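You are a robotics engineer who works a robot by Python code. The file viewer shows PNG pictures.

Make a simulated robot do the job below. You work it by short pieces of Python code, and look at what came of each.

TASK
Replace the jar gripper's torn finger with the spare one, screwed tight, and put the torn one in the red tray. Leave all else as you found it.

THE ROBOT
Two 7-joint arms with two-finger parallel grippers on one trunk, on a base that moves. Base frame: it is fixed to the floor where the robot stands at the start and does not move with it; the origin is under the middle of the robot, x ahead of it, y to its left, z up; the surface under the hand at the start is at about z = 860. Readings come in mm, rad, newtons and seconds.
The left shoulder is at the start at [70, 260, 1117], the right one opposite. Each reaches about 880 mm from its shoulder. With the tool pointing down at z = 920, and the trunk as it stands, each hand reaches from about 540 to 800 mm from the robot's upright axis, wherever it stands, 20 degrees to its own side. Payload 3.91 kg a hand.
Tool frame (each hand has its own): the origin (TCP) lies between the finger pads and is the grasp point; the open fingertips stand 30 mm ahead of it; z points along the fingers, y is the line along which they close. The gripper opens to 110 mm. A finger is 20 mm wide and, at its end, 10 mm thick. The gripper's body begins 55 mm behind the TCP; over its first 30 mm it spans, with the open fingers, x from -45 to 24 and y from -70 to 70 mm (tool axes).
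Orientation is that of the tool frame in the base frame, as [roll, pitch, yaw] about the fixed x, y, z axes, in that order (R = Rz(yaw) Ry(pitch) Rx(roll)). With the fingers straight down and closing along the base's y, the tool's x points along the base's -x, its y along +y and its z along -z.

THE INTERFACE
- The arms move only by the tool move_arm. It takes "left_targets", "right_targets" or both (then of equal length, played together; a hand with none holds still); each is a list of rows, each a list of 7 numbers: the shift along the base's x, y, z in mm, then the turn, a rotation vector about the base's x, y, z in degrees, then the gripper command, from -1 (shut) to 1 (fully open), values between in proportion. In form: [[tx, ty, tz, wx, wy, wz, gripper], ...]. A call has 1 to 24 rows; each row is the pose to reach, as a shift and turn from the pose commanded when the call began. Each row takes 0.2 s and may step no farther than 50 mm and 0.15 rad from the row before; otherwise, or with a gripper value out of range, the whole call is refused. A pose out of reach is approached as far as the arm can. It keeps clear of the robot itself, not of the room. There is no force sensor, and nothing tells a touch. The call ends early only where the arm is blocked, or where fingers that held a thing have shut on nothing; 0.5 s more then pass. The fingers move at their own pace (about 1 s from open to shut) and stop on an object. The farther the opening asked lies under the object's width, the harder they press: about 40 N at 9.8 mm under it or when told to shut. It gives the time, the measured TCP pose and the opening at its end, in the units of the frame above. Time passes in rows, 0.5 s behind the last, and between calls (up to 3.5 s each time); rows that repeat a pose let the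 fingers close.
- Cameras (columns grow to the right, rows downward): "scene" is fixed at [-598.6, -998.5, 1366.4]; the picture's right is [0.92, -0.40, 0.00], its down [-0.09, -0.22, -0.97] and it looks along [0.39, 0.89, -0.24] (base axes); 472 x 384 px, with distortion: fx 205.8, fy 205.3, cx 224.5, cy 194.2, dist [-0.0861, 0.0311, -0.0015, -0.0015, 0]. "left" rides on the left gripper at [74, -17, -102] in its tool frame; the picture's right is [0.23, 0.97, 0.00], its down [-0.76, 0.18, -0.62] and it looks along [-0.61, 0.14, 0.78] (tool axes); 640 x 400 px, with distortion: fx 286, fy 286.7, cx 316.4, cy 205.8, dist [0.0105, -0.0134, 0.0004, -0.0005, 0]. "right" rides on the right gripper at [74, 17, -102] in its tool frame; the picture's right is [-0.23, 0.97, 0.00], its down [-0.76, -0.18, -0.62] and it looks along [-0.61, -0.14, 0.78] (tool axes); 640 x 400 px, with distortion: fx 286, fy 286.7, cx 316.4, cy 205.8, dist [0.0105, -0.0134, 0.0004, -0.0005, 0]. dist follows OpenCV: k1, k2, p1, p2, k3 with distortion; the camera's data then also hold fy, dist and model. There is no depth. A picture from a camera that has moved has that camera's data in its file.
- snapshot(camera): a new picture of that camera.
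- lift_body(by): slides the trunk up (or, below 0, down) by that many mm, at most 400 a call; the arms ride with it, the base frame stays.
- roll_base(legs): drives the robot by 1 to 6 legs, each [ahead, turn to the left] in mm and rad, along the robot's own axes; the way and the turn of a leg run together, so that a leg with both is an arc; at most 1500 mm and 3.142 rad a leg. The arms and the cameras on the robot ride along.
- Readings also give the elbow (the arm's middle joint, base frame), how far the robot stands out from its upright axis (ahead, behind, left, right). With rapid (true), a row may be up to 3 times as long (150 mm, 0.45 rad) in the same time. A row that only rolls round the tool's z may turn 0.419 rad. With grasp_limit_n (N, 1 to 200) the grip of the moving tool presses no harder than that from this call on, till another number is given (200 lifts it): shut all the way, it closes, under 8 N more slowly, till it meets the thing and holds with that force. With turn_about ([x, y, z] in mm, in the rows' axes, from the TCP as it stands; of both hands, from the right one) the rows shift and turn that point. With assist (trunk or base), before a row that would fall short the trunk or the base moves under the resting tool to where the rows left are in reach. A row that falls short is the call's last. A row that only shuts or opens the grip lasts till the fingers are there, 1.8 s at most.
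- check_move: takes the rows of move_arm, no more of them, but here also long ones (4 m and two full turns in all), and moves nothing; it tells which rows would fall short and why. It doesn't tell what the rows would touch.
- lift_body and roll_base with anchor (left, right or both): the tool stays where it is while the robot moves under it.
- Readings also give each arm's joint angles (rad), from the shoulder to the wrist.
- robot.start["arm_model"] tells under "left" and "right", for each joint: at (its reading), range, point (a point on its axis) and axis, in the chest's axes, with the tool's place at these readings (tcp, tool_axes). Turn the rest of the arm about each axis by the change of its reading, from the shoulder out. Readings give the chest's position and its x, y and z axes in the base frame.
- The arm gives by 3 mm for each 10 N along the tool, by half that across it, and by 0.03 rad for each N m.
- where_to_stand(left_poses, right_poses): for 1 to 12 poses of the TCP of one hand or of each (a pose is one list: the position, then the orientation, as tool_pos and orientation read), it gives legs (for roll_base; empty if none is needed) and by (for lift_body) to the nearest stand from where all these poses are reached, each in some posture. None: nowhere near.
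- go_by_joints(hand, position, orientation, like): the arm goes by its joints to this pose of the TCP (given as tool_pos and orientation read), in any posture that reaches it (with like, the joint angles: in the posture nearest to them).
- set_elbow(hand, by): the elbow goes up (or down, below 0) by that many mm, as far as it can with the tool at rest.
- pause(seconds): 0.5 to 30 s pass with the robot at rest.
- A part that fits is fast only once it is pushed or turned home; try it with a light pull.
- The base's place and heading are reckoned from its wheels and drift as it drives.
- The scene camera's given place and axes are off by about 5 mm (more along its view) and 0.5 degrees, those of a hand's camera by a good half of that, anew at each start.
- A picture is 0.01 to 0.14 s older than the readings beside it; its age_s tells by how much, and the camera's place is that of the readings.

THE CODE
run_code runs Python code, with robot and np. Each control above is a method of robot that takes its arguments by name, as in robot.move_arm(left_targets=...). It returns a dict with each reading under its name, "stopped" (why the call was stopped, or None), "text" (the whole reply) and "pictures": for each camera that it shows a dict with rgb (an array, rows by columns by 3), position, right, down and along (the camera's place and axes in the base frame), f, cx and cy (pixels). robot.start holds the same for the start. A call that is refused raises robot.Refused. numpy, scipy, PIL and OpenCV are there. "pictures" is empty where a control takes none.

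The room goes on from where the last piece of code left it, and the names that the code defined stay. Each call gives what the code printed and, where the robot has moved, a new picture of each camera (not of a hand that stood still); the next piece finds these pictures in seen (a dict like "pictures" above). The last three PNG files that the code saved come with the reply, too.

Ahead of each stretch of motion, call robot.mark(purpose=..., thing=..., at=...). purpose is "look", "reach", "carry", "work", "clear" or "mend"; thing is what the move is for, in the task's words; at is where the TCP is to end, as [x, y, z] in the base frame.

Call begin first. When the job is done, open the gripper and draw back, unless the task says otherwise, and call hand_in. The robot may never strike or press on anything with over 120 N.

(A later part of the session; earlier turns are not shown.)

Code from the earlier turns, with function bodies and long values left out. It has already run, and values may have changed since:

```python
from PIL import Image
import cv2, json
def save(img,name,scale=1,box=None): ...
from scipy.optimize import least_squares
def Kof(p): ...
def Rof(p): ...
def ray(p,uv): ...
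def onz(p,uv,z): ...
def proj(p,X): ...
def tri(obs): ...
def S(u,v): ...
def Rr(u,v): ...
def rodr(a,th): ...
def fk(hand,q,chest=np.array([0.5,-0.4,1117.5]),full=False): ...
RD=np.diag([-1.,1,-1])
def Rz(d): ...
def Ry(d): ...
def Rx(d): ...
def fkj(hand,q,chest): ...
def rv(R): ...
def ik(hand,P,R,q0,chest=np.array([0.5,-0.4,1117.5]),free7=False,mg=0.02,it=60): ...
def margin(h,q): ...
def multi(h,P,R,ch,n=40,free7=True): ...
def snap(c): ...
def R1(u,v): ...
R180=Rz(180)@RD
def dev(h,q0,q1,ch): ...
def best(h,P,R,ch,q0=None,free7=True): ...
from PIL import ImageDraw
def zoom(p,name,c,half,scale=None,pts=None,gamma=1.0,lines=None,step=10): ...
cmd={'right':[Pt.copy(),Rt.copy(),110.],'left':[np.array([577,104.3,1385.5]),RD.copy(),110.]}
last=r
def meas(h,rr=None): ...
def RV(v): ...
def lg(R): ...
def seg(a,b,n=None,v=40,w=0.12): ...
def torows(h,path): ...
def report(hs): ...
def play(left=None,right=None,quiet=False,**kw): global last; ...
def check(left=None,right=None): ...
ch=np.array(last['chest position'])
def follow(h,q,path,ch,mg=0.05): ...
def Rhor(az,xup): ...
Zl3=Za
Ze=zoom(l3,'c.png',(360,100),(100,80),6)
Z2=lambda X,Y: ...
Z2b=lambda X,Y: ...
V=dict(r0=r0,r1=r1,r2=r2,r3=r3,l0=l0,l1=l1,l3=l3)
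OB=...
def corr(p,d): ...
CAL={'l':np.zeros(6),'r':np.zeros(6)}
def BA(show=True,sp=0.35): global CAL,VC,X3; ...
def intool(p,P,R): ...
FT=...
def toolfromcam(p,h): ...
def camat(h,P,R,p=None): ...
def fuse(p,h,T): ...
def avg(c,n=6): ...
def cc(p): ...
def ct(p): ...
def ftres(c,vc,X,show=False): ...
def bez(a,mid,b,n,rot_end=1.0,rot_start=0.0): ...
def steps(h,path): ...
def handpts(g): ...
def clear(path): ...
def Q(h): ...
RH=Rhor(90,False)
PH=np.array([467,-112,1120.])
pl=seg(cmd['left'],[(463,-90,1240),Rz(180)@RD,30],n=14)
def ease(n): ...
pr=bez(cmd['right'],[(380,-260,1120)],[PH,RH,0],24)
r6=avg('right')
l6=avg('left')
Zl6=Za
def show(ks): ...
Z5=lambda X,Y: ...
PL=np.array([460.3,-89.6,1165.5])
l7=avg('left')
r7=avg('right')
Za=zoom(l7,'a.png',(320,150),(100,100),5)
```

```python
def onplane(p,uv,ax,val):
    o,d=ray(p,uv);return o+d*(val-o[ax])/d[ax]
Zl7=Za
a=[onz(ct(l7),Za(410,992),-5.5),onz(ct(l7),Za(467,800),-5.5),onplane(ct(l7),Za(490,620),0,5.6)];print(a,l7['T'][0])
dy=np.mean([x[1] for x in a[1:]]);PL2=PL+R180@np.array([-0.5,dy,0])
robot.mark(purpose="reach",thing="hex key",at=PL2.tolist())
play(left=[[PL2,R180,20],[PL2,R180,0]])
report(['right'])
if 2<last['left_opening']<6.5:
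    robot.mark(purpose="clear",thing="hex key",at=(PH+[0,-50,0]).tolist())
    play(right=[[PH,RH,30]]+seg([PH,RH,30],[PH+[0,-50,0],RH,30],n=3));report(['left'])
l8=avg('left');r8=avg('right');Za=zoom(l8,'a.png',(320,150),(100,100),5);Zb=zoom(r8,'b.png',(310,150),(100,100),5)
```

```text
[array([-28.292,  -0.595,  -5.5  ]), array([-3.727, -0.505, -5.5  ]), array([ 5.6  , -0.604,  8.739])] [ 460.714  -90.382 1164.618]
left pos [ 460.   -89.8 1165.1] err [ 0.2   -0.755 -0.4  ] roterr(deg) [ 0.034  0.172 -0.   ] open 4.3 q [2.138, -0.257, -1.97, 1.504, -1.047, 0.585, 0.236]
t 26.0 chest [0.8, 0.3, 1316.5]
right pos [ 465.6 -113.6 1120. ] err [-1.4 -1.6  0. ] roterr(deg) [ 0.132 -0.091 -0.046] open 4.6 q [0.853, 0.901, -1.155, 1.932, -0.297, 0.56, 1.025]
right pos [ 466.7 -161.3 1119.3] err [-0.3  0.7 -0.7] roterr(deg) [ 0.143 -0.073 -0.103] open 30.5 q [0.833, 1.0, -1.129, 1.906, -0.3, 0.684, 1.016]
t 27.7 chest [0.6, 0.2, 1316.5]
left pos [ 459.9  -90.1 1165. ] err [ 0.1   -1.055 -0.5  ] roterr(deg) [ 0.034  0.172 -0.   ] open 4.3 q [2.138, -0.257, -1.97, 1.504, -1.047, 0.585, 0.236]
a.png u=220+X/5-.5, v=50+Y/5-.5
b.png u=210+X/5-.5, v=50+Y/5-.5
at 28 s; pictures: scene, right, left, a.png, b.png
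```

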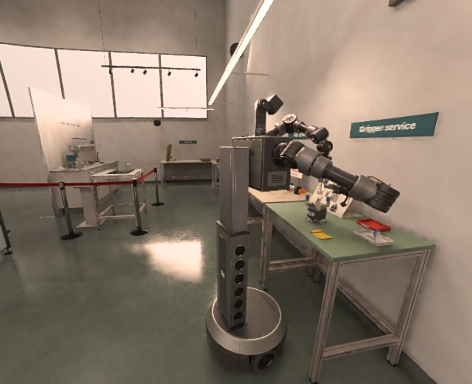

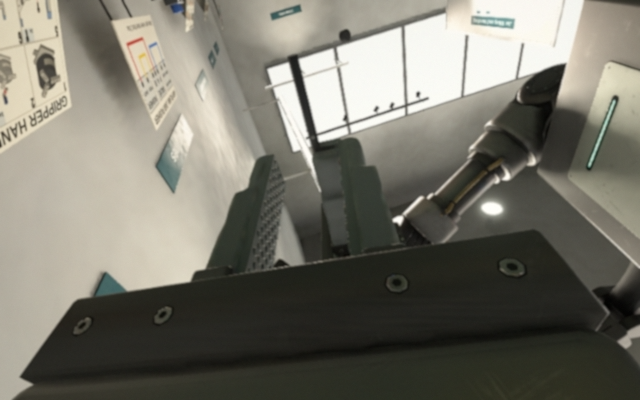

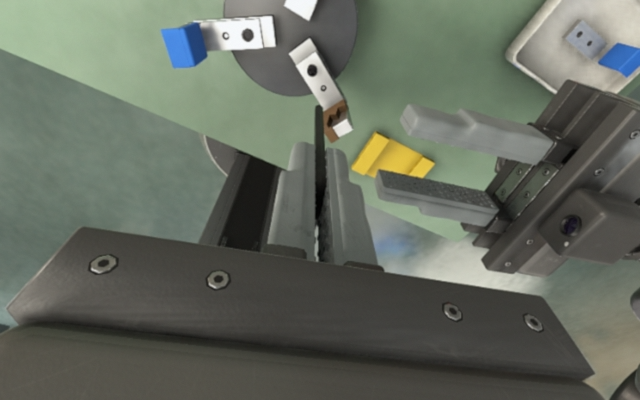

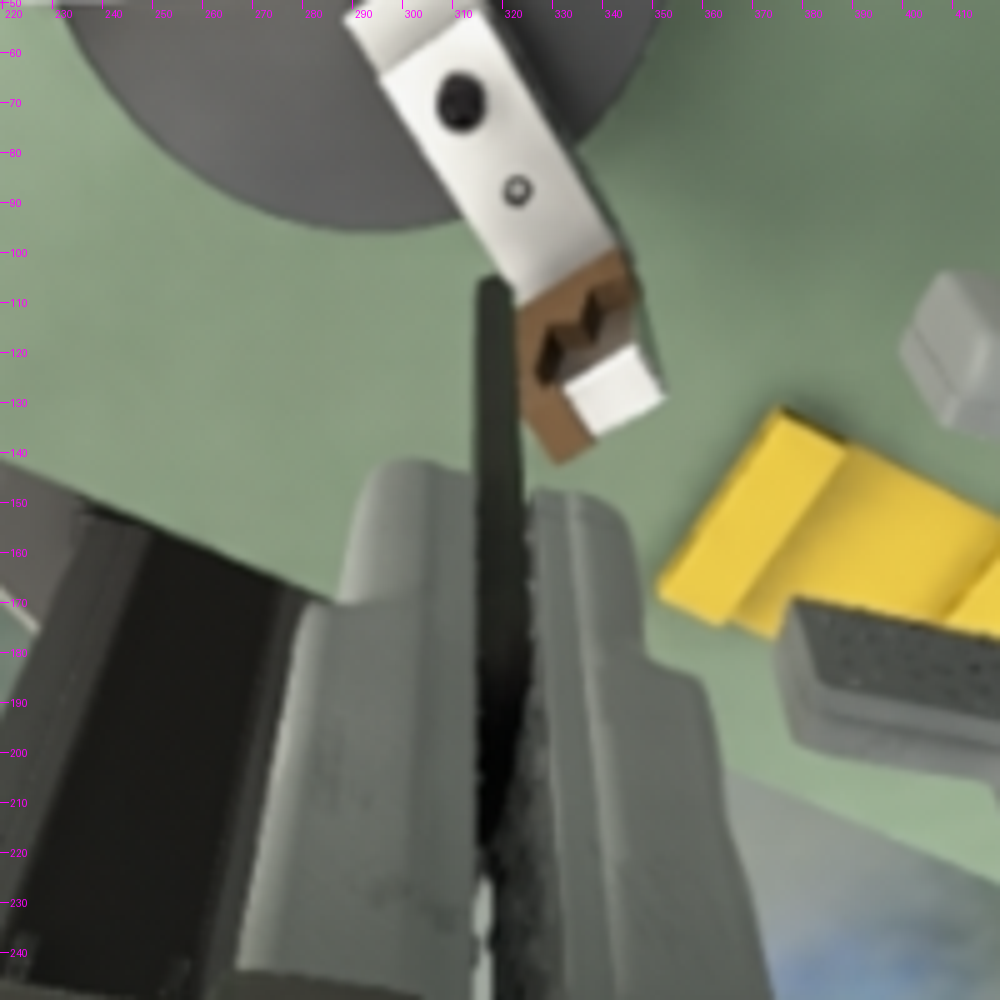

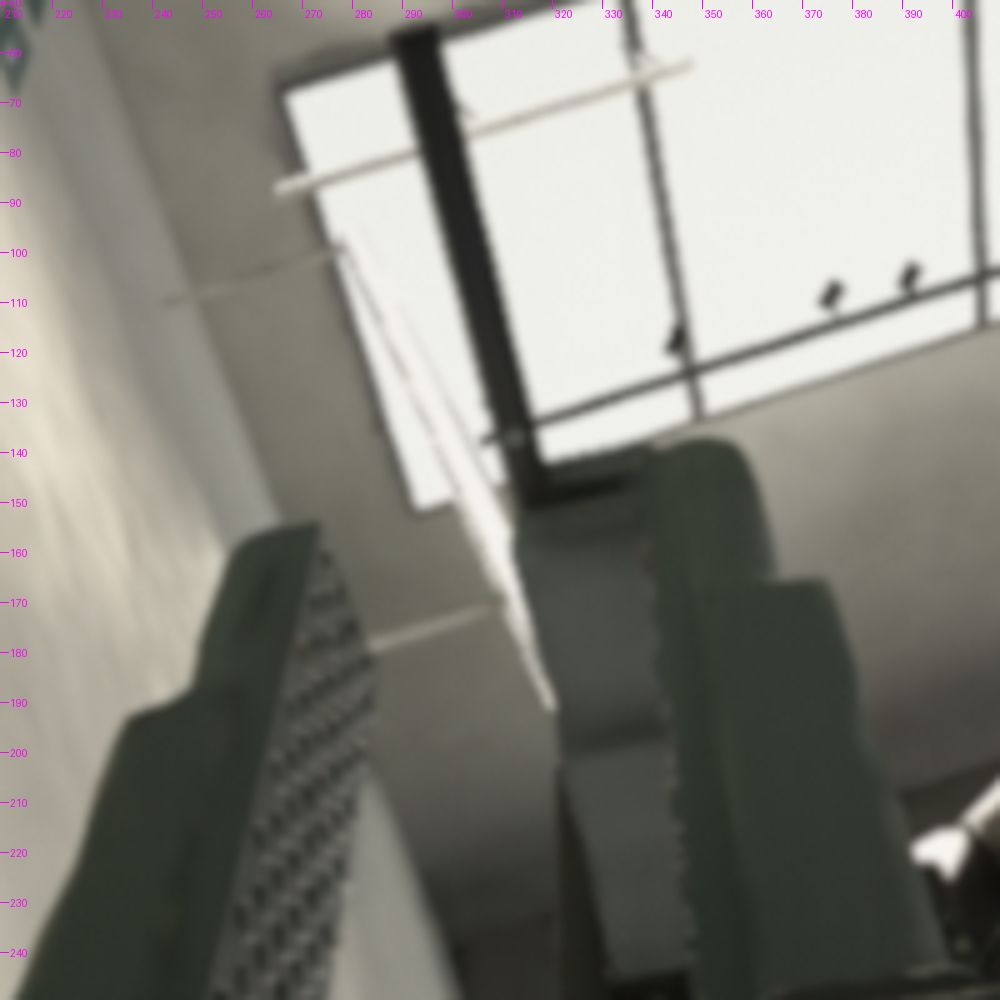

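```python
Zl8=Za;Zr8=Zb
X,e=tri([(cc(l8),Zl8(494,283)),(cc(r8),Zr8(414,31))]);print(X,e,l8['T'][1].T@(X-l8['T'][0]))
V['l8']=l8;V['l7']=l7
for k,a in dict(jT2=(342,18),fT2=(380,77),pinT=(517,190),B=(655,591) ).items():
    if k!='B': OB[k]['l8']=Zl8(*a)
OB['A']['l8']=Zl8(655,591);OB['B']['l8']=Zl8(776,411)
OB['pinT']['l7']=Zl7(516,195);OB['jT2']['l7']=Zl7(341,22);OB['fT2']['l7']=Zl7(380,82)
OB['tt1']=dict(l3=Zl3(315,857),l8=Zl8(563,386));OB['tt2']=dict(l3=Zl3(395,895),l8=Zl8(633,343));OB['tt3']=dict(l3=Zl3(366,941),l8=Zl8(667,398))
BA(False);show('A B jT2 pinT fT2 tt1 tt2 tt3')
def Raz(az,tilt,roll):
    return Rz(az)@Ry(tilt)@Rhor(0,False)@Rz(roll)
def ppath(P0,P1,a0,a1,g,n,mid=None,pe=1.0,ps=0.0):
    out=[];C=[np.array(P0,float)]+[np.array(m,float) for m in (mid or [])]+[np.array(P1,float)]
    for t in ease(n):
        c=list(C);u=np.clip((t-ps)/(pe-ps),0,1)
        while len(c)>1: c=[(1-u)*c[i]+u*c[i+1] for i in range(len(c)-1)]
        out.append([c[0],Raz(*(np.array(a0)+(np.array(a1)-np.array(a0))*t)),g])
    return out
SC=np.array([465.4,-85.0,979.5])
for az in (115,122,130):
  for roll in (180,-180):
    PO=SC-58*np.array([np.cos(np.radians(az)),np.sin(np.radians(az)),0])+[0,0,17]
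    pr=ppath(cmd['right'][0],PO,(90,0,0),(az,12,roll),30,24,mid=[(480,-200,1120),(520,-190,1060)])
    q,w=follow('right',Q('right'),pr,ch);print(az,roll,PO,q,w,steps('right',pr));
    if w<1: print(fk('right',q,ch,True)[2][3:].round())
```

```text
[ 467.768  -88.883 1078.208] [array([-0.05,  0.18]), array([-0.22, -0.02])] [ 7.799 -0.215 87.19 ]
{'l': array([-0.671, -0.348,  2.311,  0.228, -0.3  , -0.154]), 'r': array([ 4.129,  0.256,  2.663, -0.172,  0.255,  0.133])} 
sd [0.285 0.834 1.082 0.087 0.087 0.104 0.246 0.829 1.094 0.09  0.079 0.087] cost 58.99318718806865
A [ 310.2 -183.3  871. ] {'l3': [0.5, -0.0], 'r3': [0.0, 0.3], 'r2': [-0.3, -0.2], 'r4': [-0.1, -0.3], 'l8': [-0.1, 1.0]}
B [ 378.2 -200.   870.4] {'l3': [-0.1, -0.0], 'r3': [0.1, 0.4], 'r2': [-0.2, -0.0], 'r4': [-0.1, -0.4], 'l8': [0.5, 0.2]}
jT2 [471.6 -61.2 965.8] {'r0': [0.1, 0.0], 'r1': [0.1, -0.2], 'l3': [-0.1, 0.0], 'l6': [-0.1, 0.2], 'l8': [0.1, -0.2], 'l7': [0.1, -0.1]}
pinT [450.9 -99.9 974.2] {'l3': [0.0, -0.0], 'l6': [0.3, -0.1], 'l8': [-0.1, 0.1], 'l7': [-0.1, 0.0]}
fT2 [464.8 -70.2 973.3] {'l3': [0.1, -0.0], 'l6': [-0.2, 0.2], 'l8': [0.2, -0.0], 'l7': [-0.0, -0.1]}
tt1 [ 433.9 -111.6 1022.3] {'l3': [-0.0, 0.0], 'l8': [-0.0, -0.0]}
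tt2 [ 444.2 -121.5 1022.1] {'l3': [0.0, -0.0], 'l8': [0.0, 0.0]}
tt3 [ 436.7 -130.2 1022. ] {'l3': [-0.7, 0.4], 'l8': [-0.0, -0.9]}
115 180 [ 489.912 -137.566  996.5  ] [ 1.159  0.437 -1.508  0.904 -1.416  1.174  2.952] 16.6 (np.float64(8.9), np.float64(0.15))
115 -180 [ 489.912 -137.566  996.5  ] [ 1.352  0.62  -2.115  1.363  0.036  1.148 -2.196] 0.0 (np.float64(8.9), np.float64(0.154))
[[ 381. -459. 1232.]
 [ 526. -351. 1083.]
 [ 568. -306. 1036.]
 [ 546. -257. 1025.]]
122 180 [ 496.135 -134.187  996.5  ] [ 1.237  0.386 -1.659  0.883 -1.416  1.251  2.931] 0.0 (np.float64(9.0), np.float64(0.15))
[[ 411. -374. 1196.]
 [ 612. -291. 1112.]
 [ 595. -292. 1036.]
 [ 566. -246. 1025.]]
122 -180 [ 496.135 -134.187  996.5  ] [ 1.376  0.528 -2.196  1.239  0.129  1.296 -2.149] 0.0 (np.float64(9.0), np.float64(0.156))
[[ 399. -429. 1234.]
 [ 548. -335. 1080.]
 [ 595. -292. 1036.]
 [ 566. -246. 1025.]]
130 180 [ 502.682 -129.431  996.5  ] [ 1.376  0.199 -2.209  0.76  -1.218  1.687  2.87 ] 0.0 (np.float64(9.2), np.float64(0.151))
[[ 434. -311. 1227.]
 [ 622. -240. 1107.]
 [ 622. -272. 1036.]
 [ 588. -231. 1025.]]
130 -180 [ 502.682 -129.431  996.5  ] [ 1.371  0.425 -2.251  1.085  0.243  1.468 -2.078] 0.0 (np.float64(9.2), np.float64(0.158))
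[[ 413. -394. 1228.]
 [ 571. -315. 1074.]
 [ 622. -272. 1036.]
 [ 588. -231. 1025.]]
at 28 s; pictures: none, as the robot has not moved
```

```python
X,e=tri([(cc(l8),Zl8(494,283)),(cc(r8),Zr8(414,31))]);KT=l8['T'][1].T@(X-l8['T'][0]);print(KT)
KT=np.array([7.3,-0.1,87.0])
def kp(tip,psi): R=Rz(psi)@RD;return [np.array(tip,float)-R@KT,R,0]
def kpath(t0,p0,t1,p1,n): return [kp(np.array(t0)+(np.array(t1)-np.array(t0))*t,p0+(p1-p0)*t) for t in ease(n)]
def ktip(): return cmd['left'][0]+cmd['left'][1]@KT
az=120;PO=SC-60*np.array([np.cos(np.radians(az)),np.sin(np.radians(az)),0])+[0,0,18];RO=Raz(az,12,-180)
pr=ppath(cmd['right'][0],PO,(90,0,0),(az,12,-180),30,26,mid=[(480,-200,1120),(520,-190,1060)])
pl=kpath(ktip(),180,SC+[0,0,20],110,26);psi=110
print(steps('right',pr),steps('left',pl))
if 'every row' in check(pl,pr):
    robot.mark(purpose="carry",thing="hex key to the torn finger's screw",at=pl[-1][0].tolist())
    play(pl,pr)
    l9=avg('left');r9=avg('right');Zl9=zoom(l9,'a.png',proj(cc(l9),SC)[0],40);Zr9=zoom(r9,'b.png',proj(cc(r9),SC)[0],60)
```

```text
[ 7.816 -0.045 87.332]
(np.float64(8.1), np.float64(0.144)) (np.float64(3.5), np.float64(0.054))
every row is in reach
left pos [ 464.9  -79.2 1087.1] err [ 2.091 -1.026  0.6  ] roterr(deg) [-0.07   0.193 -0.073] open 4.3 q [2.021, -0.269, -2.093, 1.55, -0.929, 0.449, -0.944]
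right pos [ 496.9 -136.6  996.9] err [ 1.5    0.362 -0.6  ] roterr(deg) [ 0.103  0.01  -0.052] open 30.5 q [1.374, 0.557, -2.175, 1.274, 0.106, 1.258, -2.161]
t 33.9 chest [-0.3, 0.1, 1317.0]
a.png u=279+X/12-.5, v=58+Y/12-.5
b.png u=250+X/8-.5, v=82+Y/8-.5
at 34 s; pictures: scene, right, left, a.png, b.png
```

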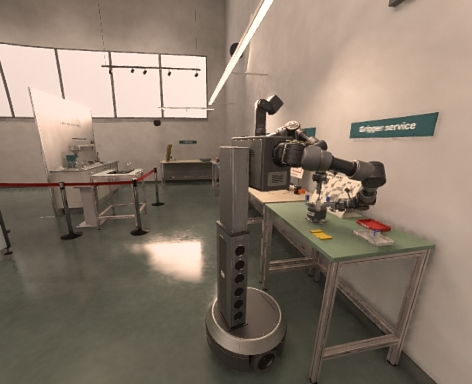

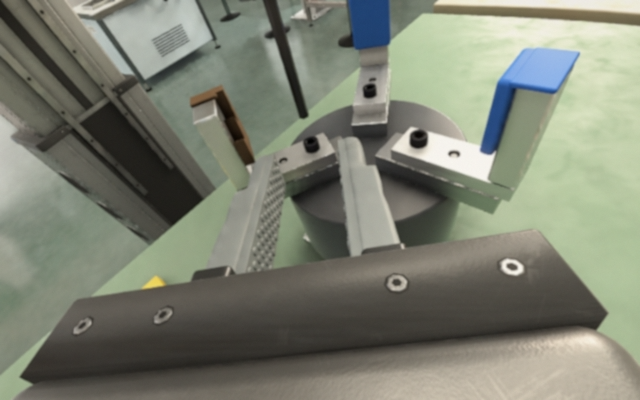

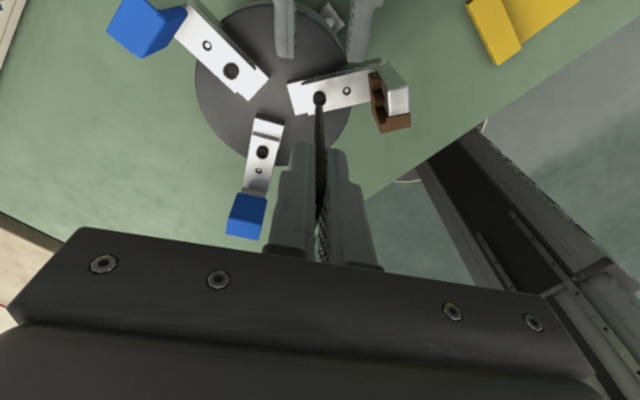

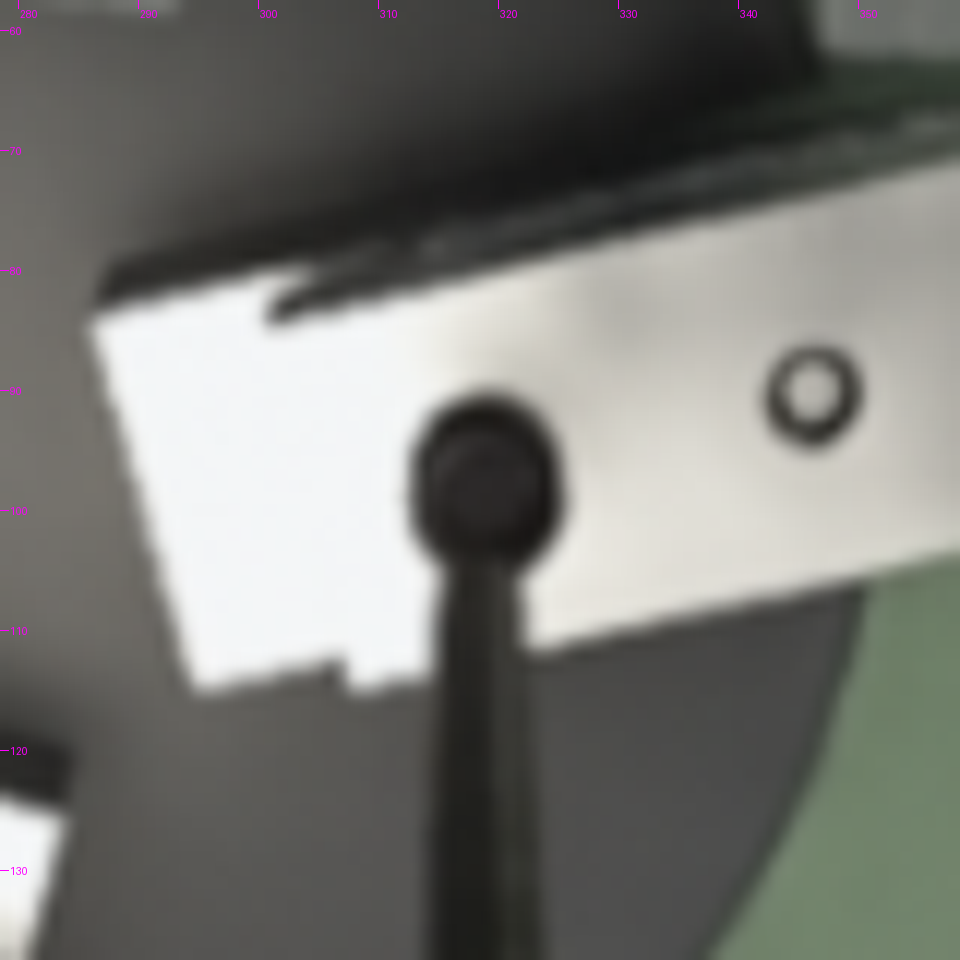

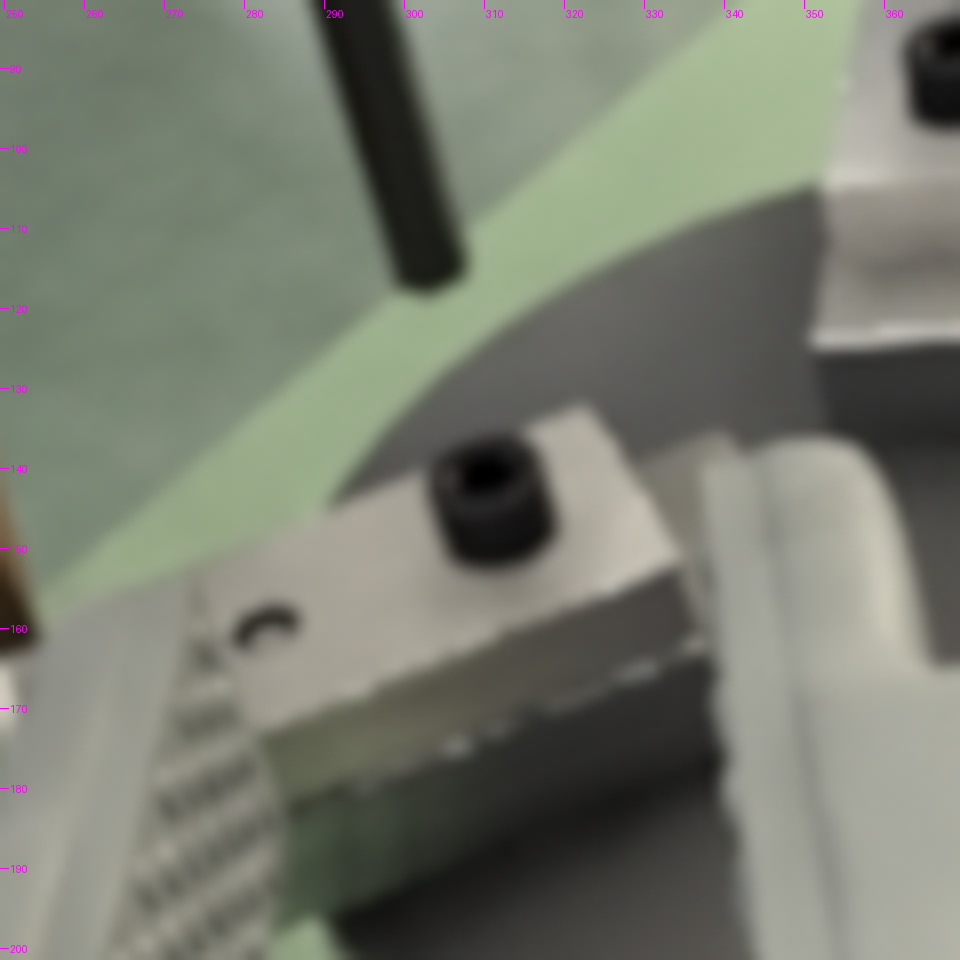

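```python
V['l9']=l9;V['r9']=r9
OB['jT1']['l9']=Zl9(86,318);OB['jT2']['l9']=Zl9(195,697);OB['fT1']['l9']=Zl9(262,327);OB['fT2']['l9']=Zl9(350,693);OB['pinT']['l9']=Zl9(814,396)
OB['fT1']['r9']=Zr9(680,559);OB['fT2']['r9']=Zr9(586,401);OB['pinT']['r9']=Zr9(268,628)
BA(False);show('jT1 jT2 fT1 fT2 pinT')
for v in ('l9','r9'): print(v,VC[v]['position']-cc(V[v])['position'])
def stretch(p,lo,hi): q=dict(p);q['rgb']=np.clip((p['rgb']-lo)/(hi-lo),0,1)*255;return q
r9b=avg('right',24);l9b=avg('left',24)
print(np.std(snap('right')['rgb'].astype(float)-r9b['rgb']))
Za=zoom(stretch(r9b,0,70),'a.png',(311,143),14,step=5);Zb=zoom(stretch(l9b,10,70),'b.png',(319,99),12,step=5)
```

```text
{'l': array([-0.519, -0.077,  1.795,  0.18 , -0.258, -0.119]), 'r': array([ 4.026,  0.392,  2.093, -0.15 ,  0.235,  0.063])} 
sd [0.276 0.432 0.621 0.085 0.084 0.1   0.241 0.421 0.611 0.09  0.078 0.081] cost 68.32058637172855
jT1 [489.1 -77.6 967.4] {'r0': [-0.2, 0.4], 'r1': [0.1, 0.1], 'l3': [0.1, -0.2], 'l6': [0.1, -0.1], 'l9': [0.5, 0.3]}
jT2 [471.9 -60.7 966.8] {'r0': [0.2, 0.1], 'r1': [0.1, -0.2], 'l3': [-0.1, -0.0], 'l6': [-0.1, 0.2], 'l8': [0.1, -0.2], 'l7': [0.1, -0.1], 'l9': [0.1, -0.3]}
fT1 [481.1 -84.8 974.5] {'l3': [-0.3, 0.3], 'l6': [-0.1, 0.0], 'l9': [-0.1, 0.1], 'r9': [0.2, 0.1]}
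fT2 [465.3 -69.5 975.4] {'l3': [0.1, 0.2], 'l6': [-0.4, 0.3], 'l8': [-0.1, 0.1], 'l7': [-0.3, -0.0], 'l9': [-0.0, -0.5], 'r9': [-0.0, -0.0]}
pinT [451.2 -99.5 974.5] {'l3': [-0.0, -0.3], 'l6': [0.3, -0.2], 'l8': [-0.0, 0.1], 'l7': [0.0, -0.1], 'l9': [-0.2, 0.0], 'r9': [-0.3, -0.0]}
l9 [ 0.015 -0.384 -0.284]
r9 [-0.234 -0.225  0.073]
1.9503792768398973
a.png u=297+X/35-.5, v=129+Y/35-.5
b.png u=307+X/41-.5, v=87+Y/41-.5
at 34 s; pictures: a.png, b.png
```

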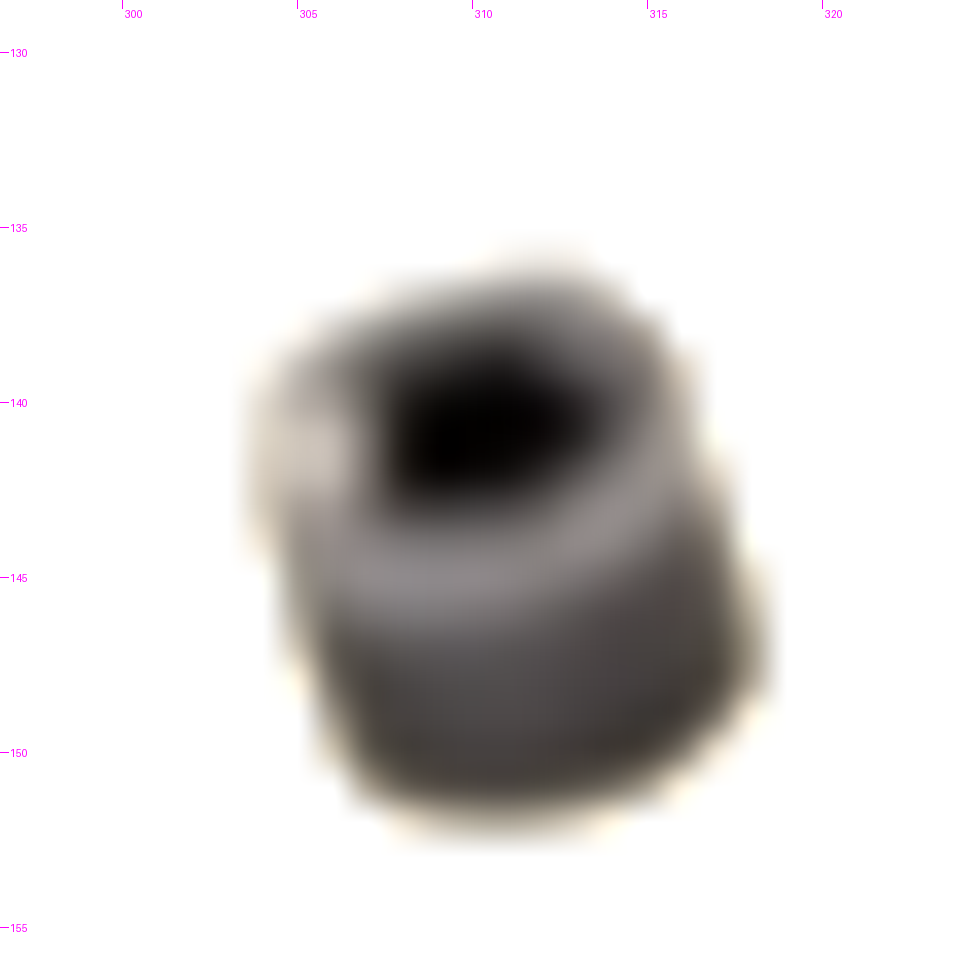

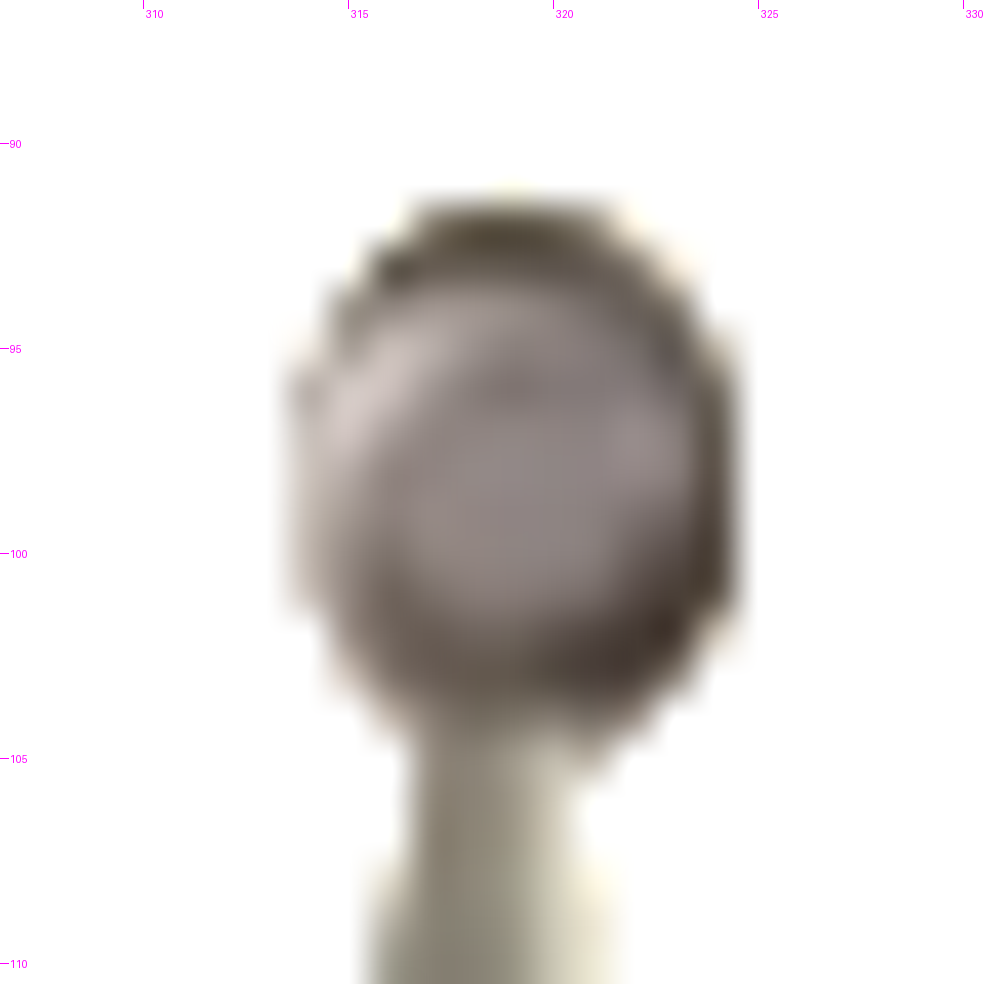

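```python
from scipy.ndimage import map_coordinates,gaussian_filter
def withrgb(c,p): q=dict(c);q['rgb']=p['rgb'];return q
def gray(p): return np.asarray(p['rgb'],float).mean(2)
def rect(p,C,half,name=None,res=None,lo=0,hi=255,pts=None):
    res=res or 2*half/900;g=np.arange(-half,half,res);X,Y=np.meshgrid(g,-g)
    uv=proj(p,np.c_[X.ravel()+C[0],Y.ravel()+C[1],np.full(X.size,C[2])]).reshape(*X.shape,2).astype(np.float32)
    im=cv2.remap(np.asarray(p['rgb'],np.float32),uv[...,0],uv[...,1],cv2.INTER_CUBIC);im=(np.clip((im-lo)/(hi-lo),0,1)*255).astype(np.uint8)
    for q in (pts if pts is not None else []): cv2.circle(im,(int((q[0]-C[0]+half)/res),int((half-(q[1]-C[1]))/res)),3,(255,0,0),-1)
    if name: Image.fromarray(im).save(name)
    return im
def raysgrid(p,u0,v0,w,h,ss):
    u=u0-.5+(np.arange(w*ss)+.5)/ss;v=v0-.5+(np.arange(h*ss)+.5)/ss;U,Vv=np.meshgrid(u,v)
    n=cv2.undistortPoints(np.stack([U,Vv],-1).reshape(-1,1,2),Kof(p),np.array(p['dist'],float))[:,0]
    return (np.c_[n,np.ones(len(n))]@Rof(p)).reshape(h*ss,w*ss,3)
def hexfit(p,C,af=5.2,rmax=4.0,sig=0.85,verbose=True):
    c=proj(p,C)[0];u0,v0=int(c[0])-10,int(c[1])-9;ss=5;D=raysgrid(p,u0,v0,21,19,ss);o=p['position']
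    W=o[:2]+D[...,:2]*((C[2]-o[2])/D[...,2])[...,None];I=gray(p)[v0:v0+19,u0:u0+21];Wc=W[2::5,2::5];m=np.linalg.norm(Wc-C[:2],axis=2)<rmax
    def res(x,th):
        d=W-x[:2];a=np.radians(th+30+np.array([0,60,120]));h=np.max(np.abs(d@np.array([np.cos(a),np.sin(a)])),2)
        M=gaussian_filter(np.clip((x[2]/2-h)/0.15+.5,0,1),sig*ss)[2::5,2::5][m];dd=(Wc-C[:2])[m]
        A=np.c_[M,1-M,(1-M)*dd[:,0],(1-M)*dd[:,1],(1-M)*dd[:,0]*dd[:,1],(1-M)*(dd[:,0]**2-dd[:,1]**2),M*dd[:,0],M*dd[:,1]];return A@np.linalg.lstsq(A,I[m],rcond=None)[0]-I[m]
    out=[]
    for th in range(0,60,5):
        r_=least_squares(lambda x:np.r_[res(x,th),(x[2]-af)*10,(x[:2]-C[:2])*5],[C[0],C[1],af],diff_step=None,x_scale=1);out.append((round(2*r_.cost),th,r_.x.round(2)))
    if verbose: print([(a,b) for a,b,_ in out])
    cs=np.array([a for a,_,_ in out],float);ph=np.degrees(np.angle(-(cs*np.exp(1j*np.radians(np.arange(0,60,5)*6))).sum()))/6%60
    return round(ph,1),min(out,key=lambda x:x[0])
Rv=withrgb(VC['r9'],r9b);Lv=withrgb(VC['l9'],l9b)
SC,e=tri([(Rv,Za(475,432)),(Lv,Zb(512,495))]);print(SC,e)
tip,e=tri([(Rv,Zr9(432,273)),(Lv,Zl8(494,290))]);print(tip,e,ktip())
print(hexfit(Rv,SC,rmax=3.7));print(hexfit(Rv,SC,af=4.3,rmax=3.3))
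im=rect(Rv,SC,8,'a.png',lo=0,hi=60,pts=[SC])
def circ(C,r,n=40): a=np.linspace(0,2*np.pi,n);return np.array(C)+np.c_[r*np.cos(a),r*np.sin(a),0*a]
zoom(Rv,'b.png',(308,132),26,lines=[proj(Rv,circ(SC,4.25)),proj(Rv,circ(SC-[0,0,5],4.25)),proj(Rv,circ(tip,2.3))])
zoom(Lv,'c.png',(319,102),20,lines=[proj(Lv,circ(SC,4.25)),proj(Lv,circ(SC-[0,0,5],4.25)),proj(Lv,circ(tip,2.3))])
```

```text
[465.787 -85.719 980.94 ] [array([-0.06,  0.02]), array([-0.05,  0.01])]
[466.401 -85.455 998.897] [array([ 0.04, -0.02]), array([ 0.04, -0.  ])] [465.4 -85.  999.5]
[(603, 0), (600, 5), (622, 10), (674, 15), (741, 20), (784, 25), (828, 30), (839, 35), (819, 40), (764, 45), (701, 50), (641, 55)]
(np.float64(3.7), (600, 5, array([466.49, -84.79,   5.54])))
[(563, 0), (543, 5), (594, 10), (612, 15), (623, 20), (627, 25), (625, 30), (615, 35), (595, 40), (586, 45), (572, 50), (572, 55)]
(np.float64(57.2), (543, 5, array([466.27, -85.03,   4.8 ])))
b.png u=282+X/19-.5, v=106+Y/19-.5
c.png u=299+X/25-.5, v=82+Y/25-.5
at 34 s; pictures: a.png, b.png, c.png
```

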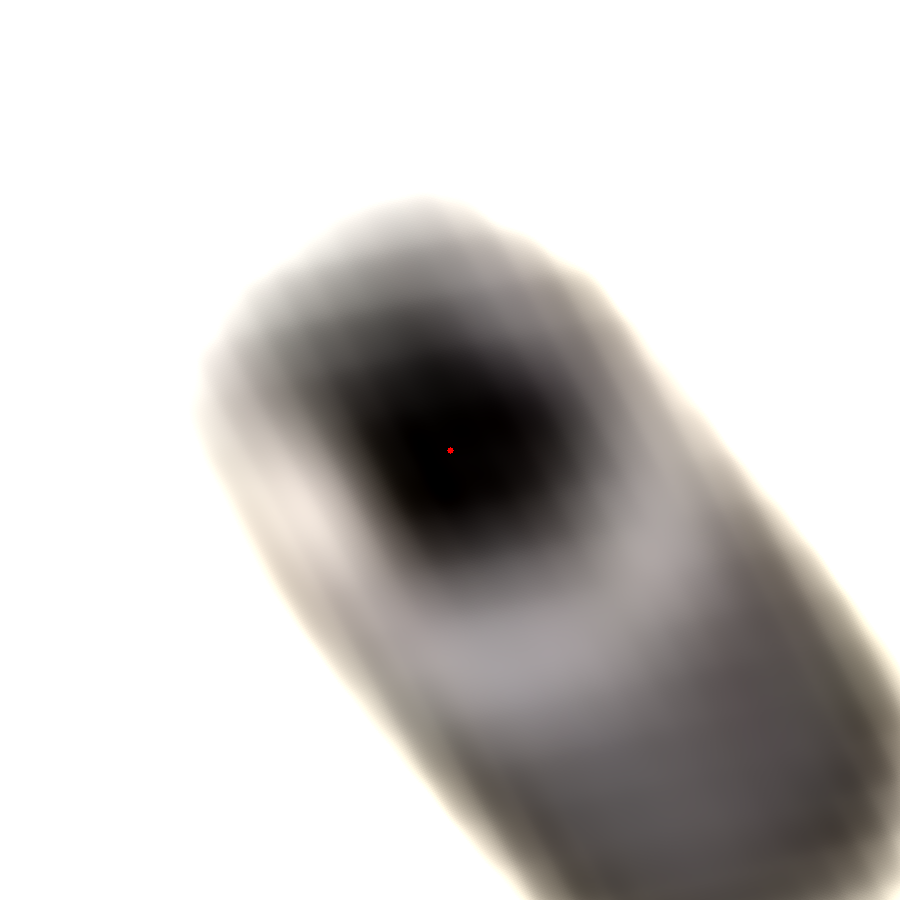

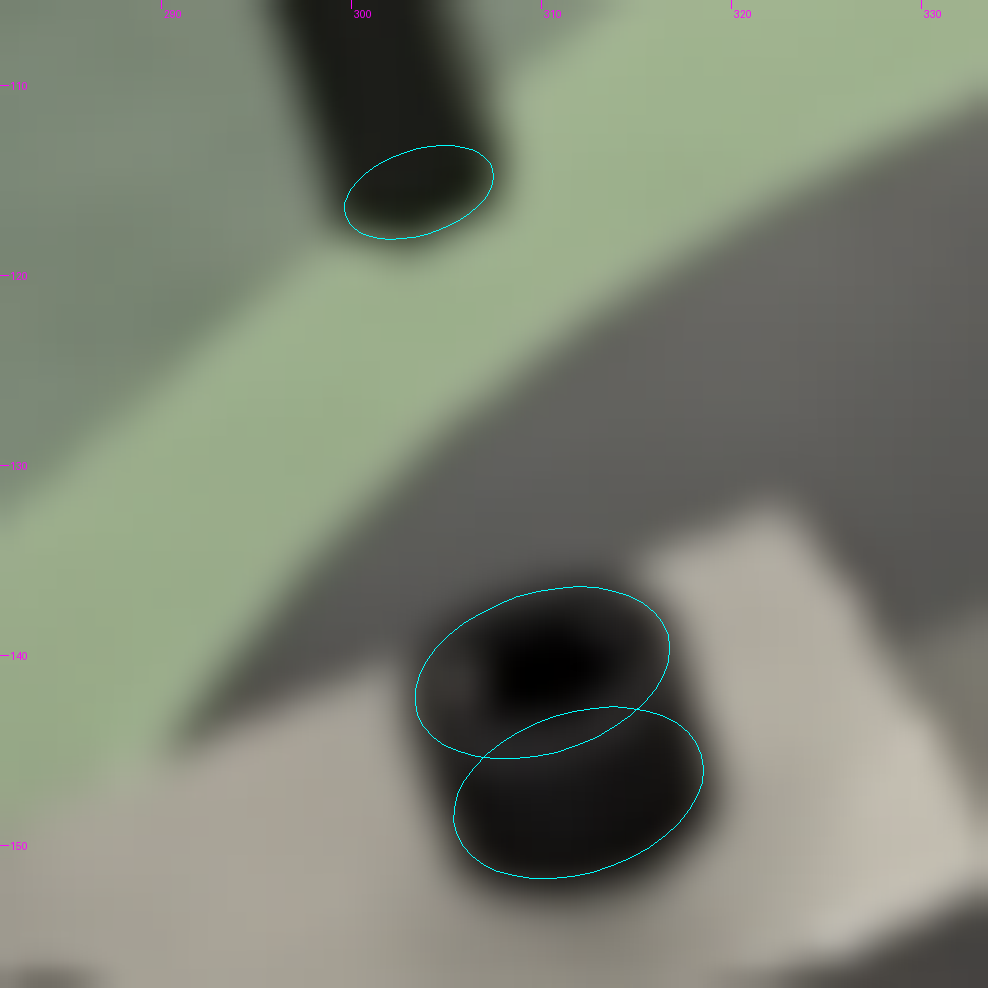

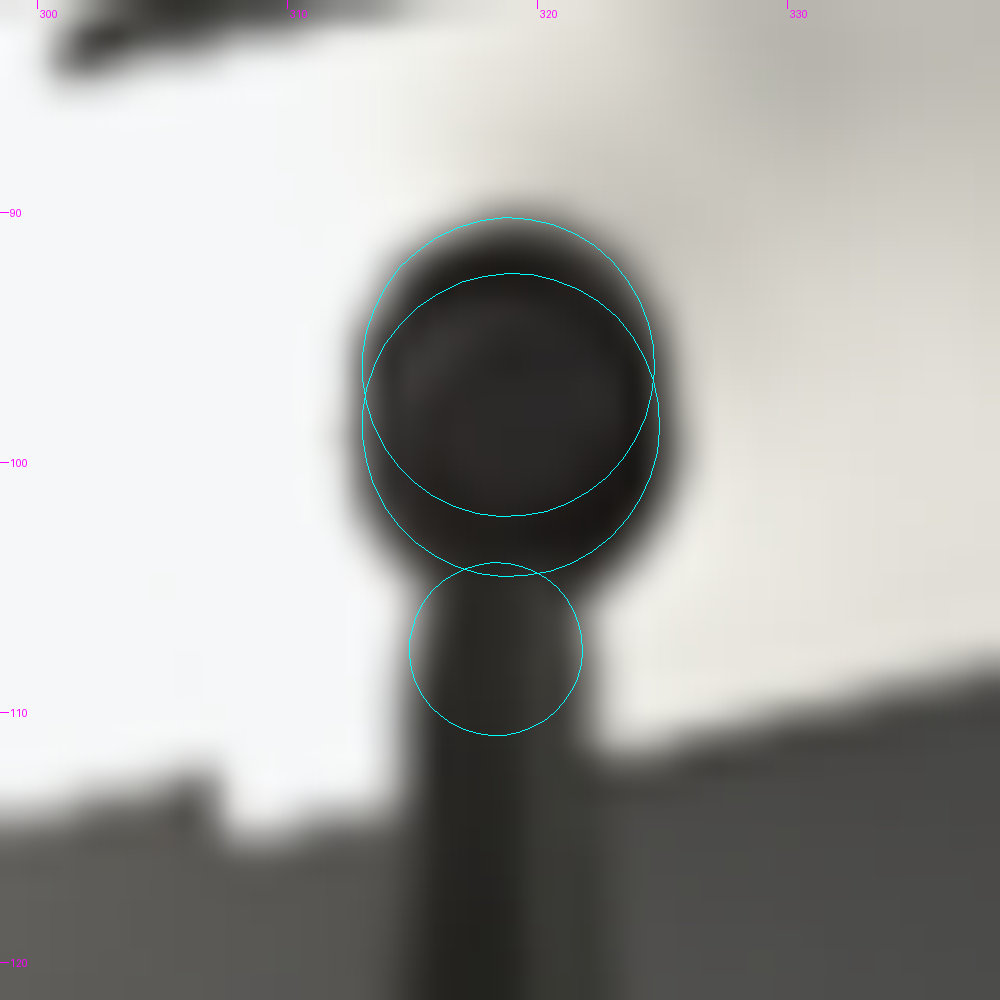

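```python
def vaxes(p,C):
    d=np.array(C)-p['position'];d[2]=0;d/=np.linalg.norm(d);return d,np.array([d[1],-d[0],0])
def vplane(p,C,hw,z0,z1,res=0.05,resz=None):
    d,l=vaxes(p,C);a=np.arange(-hw,hw,res);z=np.arange(z1,z0,-(resz or res));A,Z=np.meshgrid(a,z)
    W=np.array([C[0],C[1],0])+A[...,None]*l+Z[...,None]*np.array([0,0,1.])
    uv=proj(p,W.reshape(-1,3)).reshape(*A.shape,2).astype(np.float32)
    im=np.stack([map_coordinates(np.asarray(p['rgb'],float)[...,k],[uv[...,1],uv[...,0]],order=3) for k in range(3)],-1)
    return im,a,z
def edges(p,C,z0,z1,hw=9,c0=0):
    im,a,z=vplane(p,C,hw,z0,z1,0.05,0.25);g=((np.clip(im.mean(2),0,255)/255)**2.2).mean(0);d=np.gradient(g)
    i0=np.argmin(np.abs(a-c0));base=g[i0-20:i0+20].mean();out=[]
    for sg in (-1,1):
        i=i0
        while 0<i<len(g)-1 and g[i]<base+0.035: i+=sg
        js=np.clip(np.arange(i-25,i+26),0,len(g)-1);w=np.clip(sg*d[js],0,None);j=js[np.argmax(w)]
        js=np.clip(np.arange(j-16,j+17),0,len(g)-1);w=np.clip(sg*d[js],0,None)**2;out.append((a[js]*w).sum()/w.sum())
    return round((out[0]+out[1])/2,2),round(out[1]-out[0],2)
def vshow(ps,C,name,hw=12,z0=968,z1=1000,res=0.05,gamma=0.7):
    ims=[]
    for p in ps:
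        im,a,z=vplane(p,C,hw,z0,z1,res*2);im=Image.fromarray((255*(np.clip(im,0,255)/255)**gamma).astype(np.uint8));im=im.resize((im.width*2,im.height*2),Image.BICUBIC);d=ImageDraw.Draw(im)
        for zz in range(int(z0),int(z1)+1):
            Y=(z1-zz)/res;d.line([(0,Y),(12 if zz%5==0 else 5,Y)],fill=(255,0,255));d.line([(hw/res-2,Y),(hw/res+2,Y)],fill=(255,0,255) if zz%5 else (0,255,255))
            if zz%5==0: d.text((14,Y-5),str(zz),fill=(255,0,255))
        ims.append(np.array(im))
    Image.fromarray(np.hstack(ims)).save(name)
print('R head',edges(Rv,SC,976.5,979),'key',edges(Rv,SC,1004,1008),edges(Rv,SC,1020,1030),edges(Rv,SC,1040,1045),vaxes(Rv,SC))
print('L head',edges(Lv,SC,976,980),'key',edges(Lv,SC,999,1004),vaxes(Lv,SC))
kc=SC-(tip-ktip());print(kc)
pl=kpath(ktip(),psi,kc+[0,0,4.5],3,16);psi=3
robot.mark(purpose="carry",thing="hex key to the torn finger's screw",at=pl[-1][0].tolist())
play(left=pl)
l10=avg('left',10);r10=avg('right',16);Zl10=zoom(l10,'a.png',proj(cc(l10),SC)[0],40);Rv10=withrgb(Rv,r10)
vshow([Rv,Rv10],SC,'b.png',z1=1005)
print('R head',edges(Rv10,SC,976.5,979),'key',edges(Rv10,SC,1004,1008),edges(Rv10,SC,1020,1030),edges(Rv10,SC,1040,1045))
```

```text
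R head (np.float64(-0.05), np.float64(9.82)) key (np.float64(0.69), np.float64(5.66)) (np.float64(0.75), np.float64(5.75)) (np.float64(0.76), np.float64(5.79)) (array([-0.626,  0.78 ,  0.   ]), array([0.78 , 0.626, 0.   ]))
L head (np.float64(-0.11), np.float64(9.63)) key (np.float64(0.62), np.float64(5.51)) (array([-0.586,  0.81 ,  0.   ]), array([0.81 , 0.586, 0.   ]))
[464.785 -85.264 981.543]
left pos [ 472.4  -85.5 1072.5] err [ 0.33  -0.718 -0.543] roterr(deg) [ 0.206  0.01  -0.216] open 4.3 q [2.028, -0.318, -2.183, 1.504, -0.831, 0.48, -2.794]
t 37.5 chest [-0.5, -0.1, 1317.0]
a.png u=276+X/12-.5, v=66+Y/12-.5
R head (np.float64(0.05), np.float64(9.77)) key (np.float64(-0.04), np.float64(5.22)) (np.float64(-0.12), np.float64(5.32)) (np.float64(-0.39), np.float64(17.1))
at 37 s; pictures: scene, left, a.png, b.png
```

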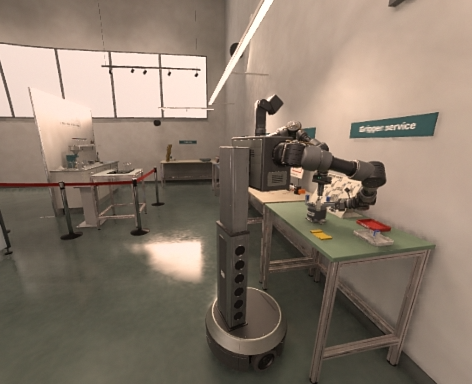

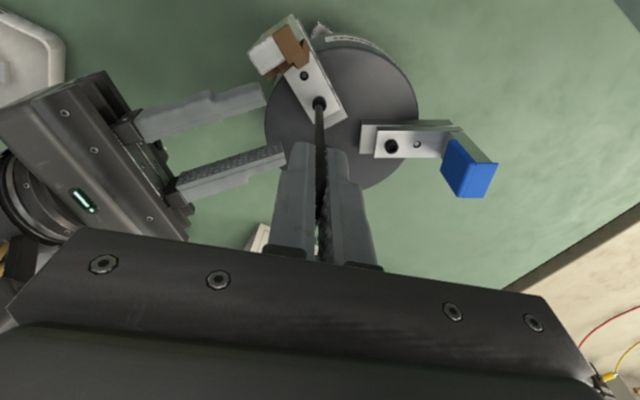

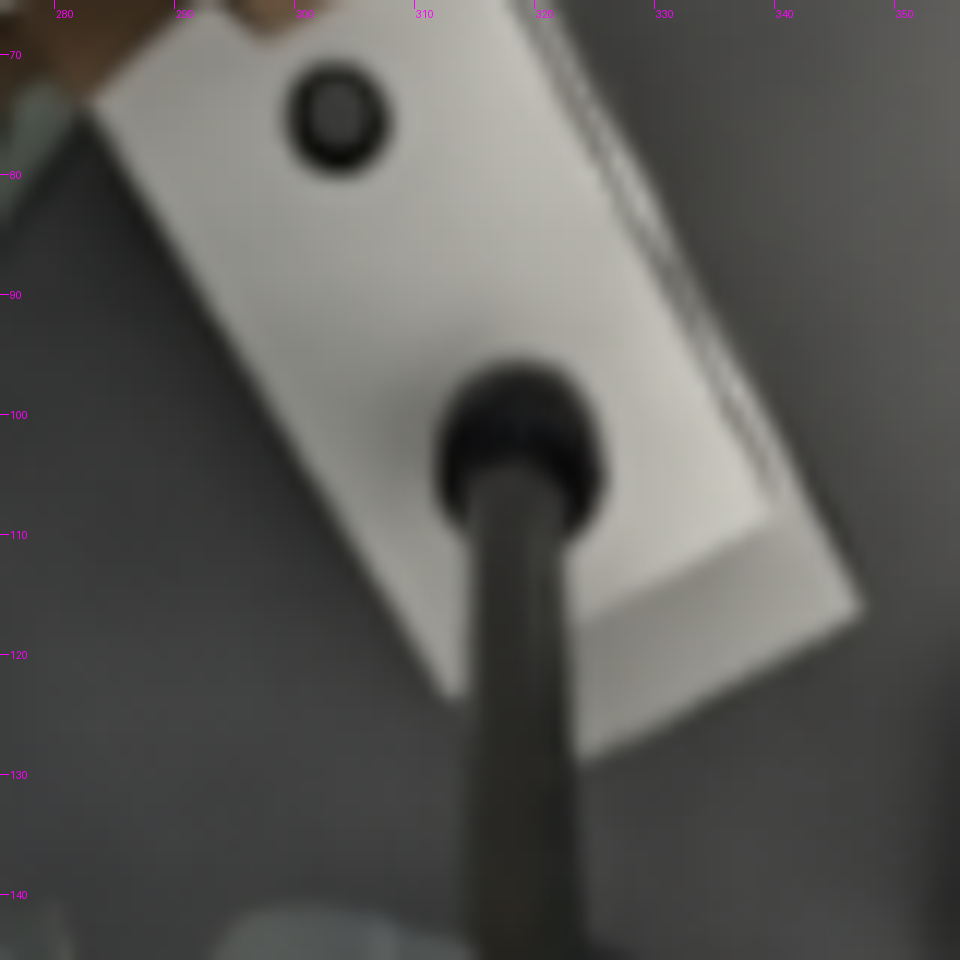

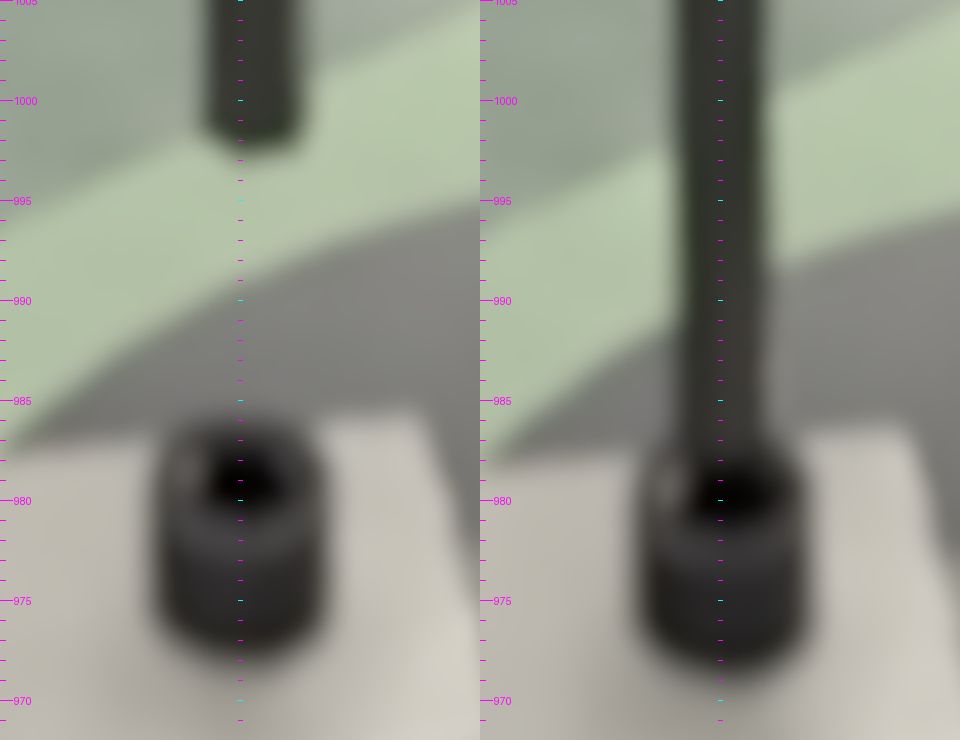

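```python
V['l10']=l10;OB['pinT']['l10']=Zl10(339,119);OB['jT2']['l10']=Zl10(868,609);OB['fT2']['l10']=Zl10(776,520);OB['fT1']['l10']=Zl10(448,705)
BA(False);show('jT2 fT1 fT2 pinT')
Lv10=withrgb(VC['l10'],l10)
print('L head',edges(Lv10,SC,976,980),'key',edges(Lv10,SC,1000,1006),vaxes(Lv10,SC))
print(hexfit(Rv10,SC-[0,0,0.7],rmax=3.7))
vshow([Lv,Lv10],SC,'a.png',z0=958,z1=1010,res=0.06)
```

```text
{'l': array([-0.447, -0.288,  2.01 ,  0.179, -0.225, -0.052]), 'r': array([ 3.938,  0.195,  2.276, -0.152,  0.204,  0.058])} 
sd [0.274 0.417 0.607 0.084 0.083 0.095 0.241 0.398 0.605 0.09  0.077 0.078] cost 72.82198720562107
jT2 [471.8 -60.4 966.5] {'r0': [0.2, 0.1], 'r1': [0.1, -0.2], 'l3': [-0.2, -0.2], 'l6': [-0.1, 0.3], 'l8': [0.1, -0.2], 'l7': [0.1, -0.1], 'l9': [0.2, -0.3], 'l10': [-0.2, 0.1]}
fT1 [481.2 -84.5 974.7] {'l3': [-0.1, 0.4], 'l6': [0.0, -0.0], 'l9': [-0.2, 0.1], 'r9': [0.2, -0.0], 'l10': [0.0, -0.3]}
fT2 [465.2 -69.2 975.3] {'l3': [0.1, 0.2], 'l6': [-0.4, 0.3], 'l8': [-0.1, 0.1], 'l7': [-0.3, -0.0], 'l9': [-0.0, -0.4], 'r9': [-0.1, 0.1], 'l10': [-0.0, 0.1]}
pinT [451.2 -99.1 974.5] {'l3': [-0.0, -0.3], 'l6': [0.3, -0.2], 'l8': [-0.1, 0.1], 'l7': [0.0, -0.1], 'l9': [-0.2, 0.1], 'r9': [-0.3, -0.0], 'l10': [-0.2, -0.0]}
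L head (np.float64(-1.15), np.float64(10.12)) key (np.float64(-0.67), np.float64(5.52)) (array([0.954, 0.301, 0.   ]), array([ 0.301, -0.954,  0.   ]))
[(903, 0), (927, 5), (975, 10), (1022, 15), (1072, 20), (1101, 25), (1087, 30), (1055, 35), (1006, 40), (958, 45), (915, 50), (892, 55)]
(np.float64(56.6), (892, 55, array([466.86, -85.24,   5.48])))
at 37 s; pictures: a.png
```

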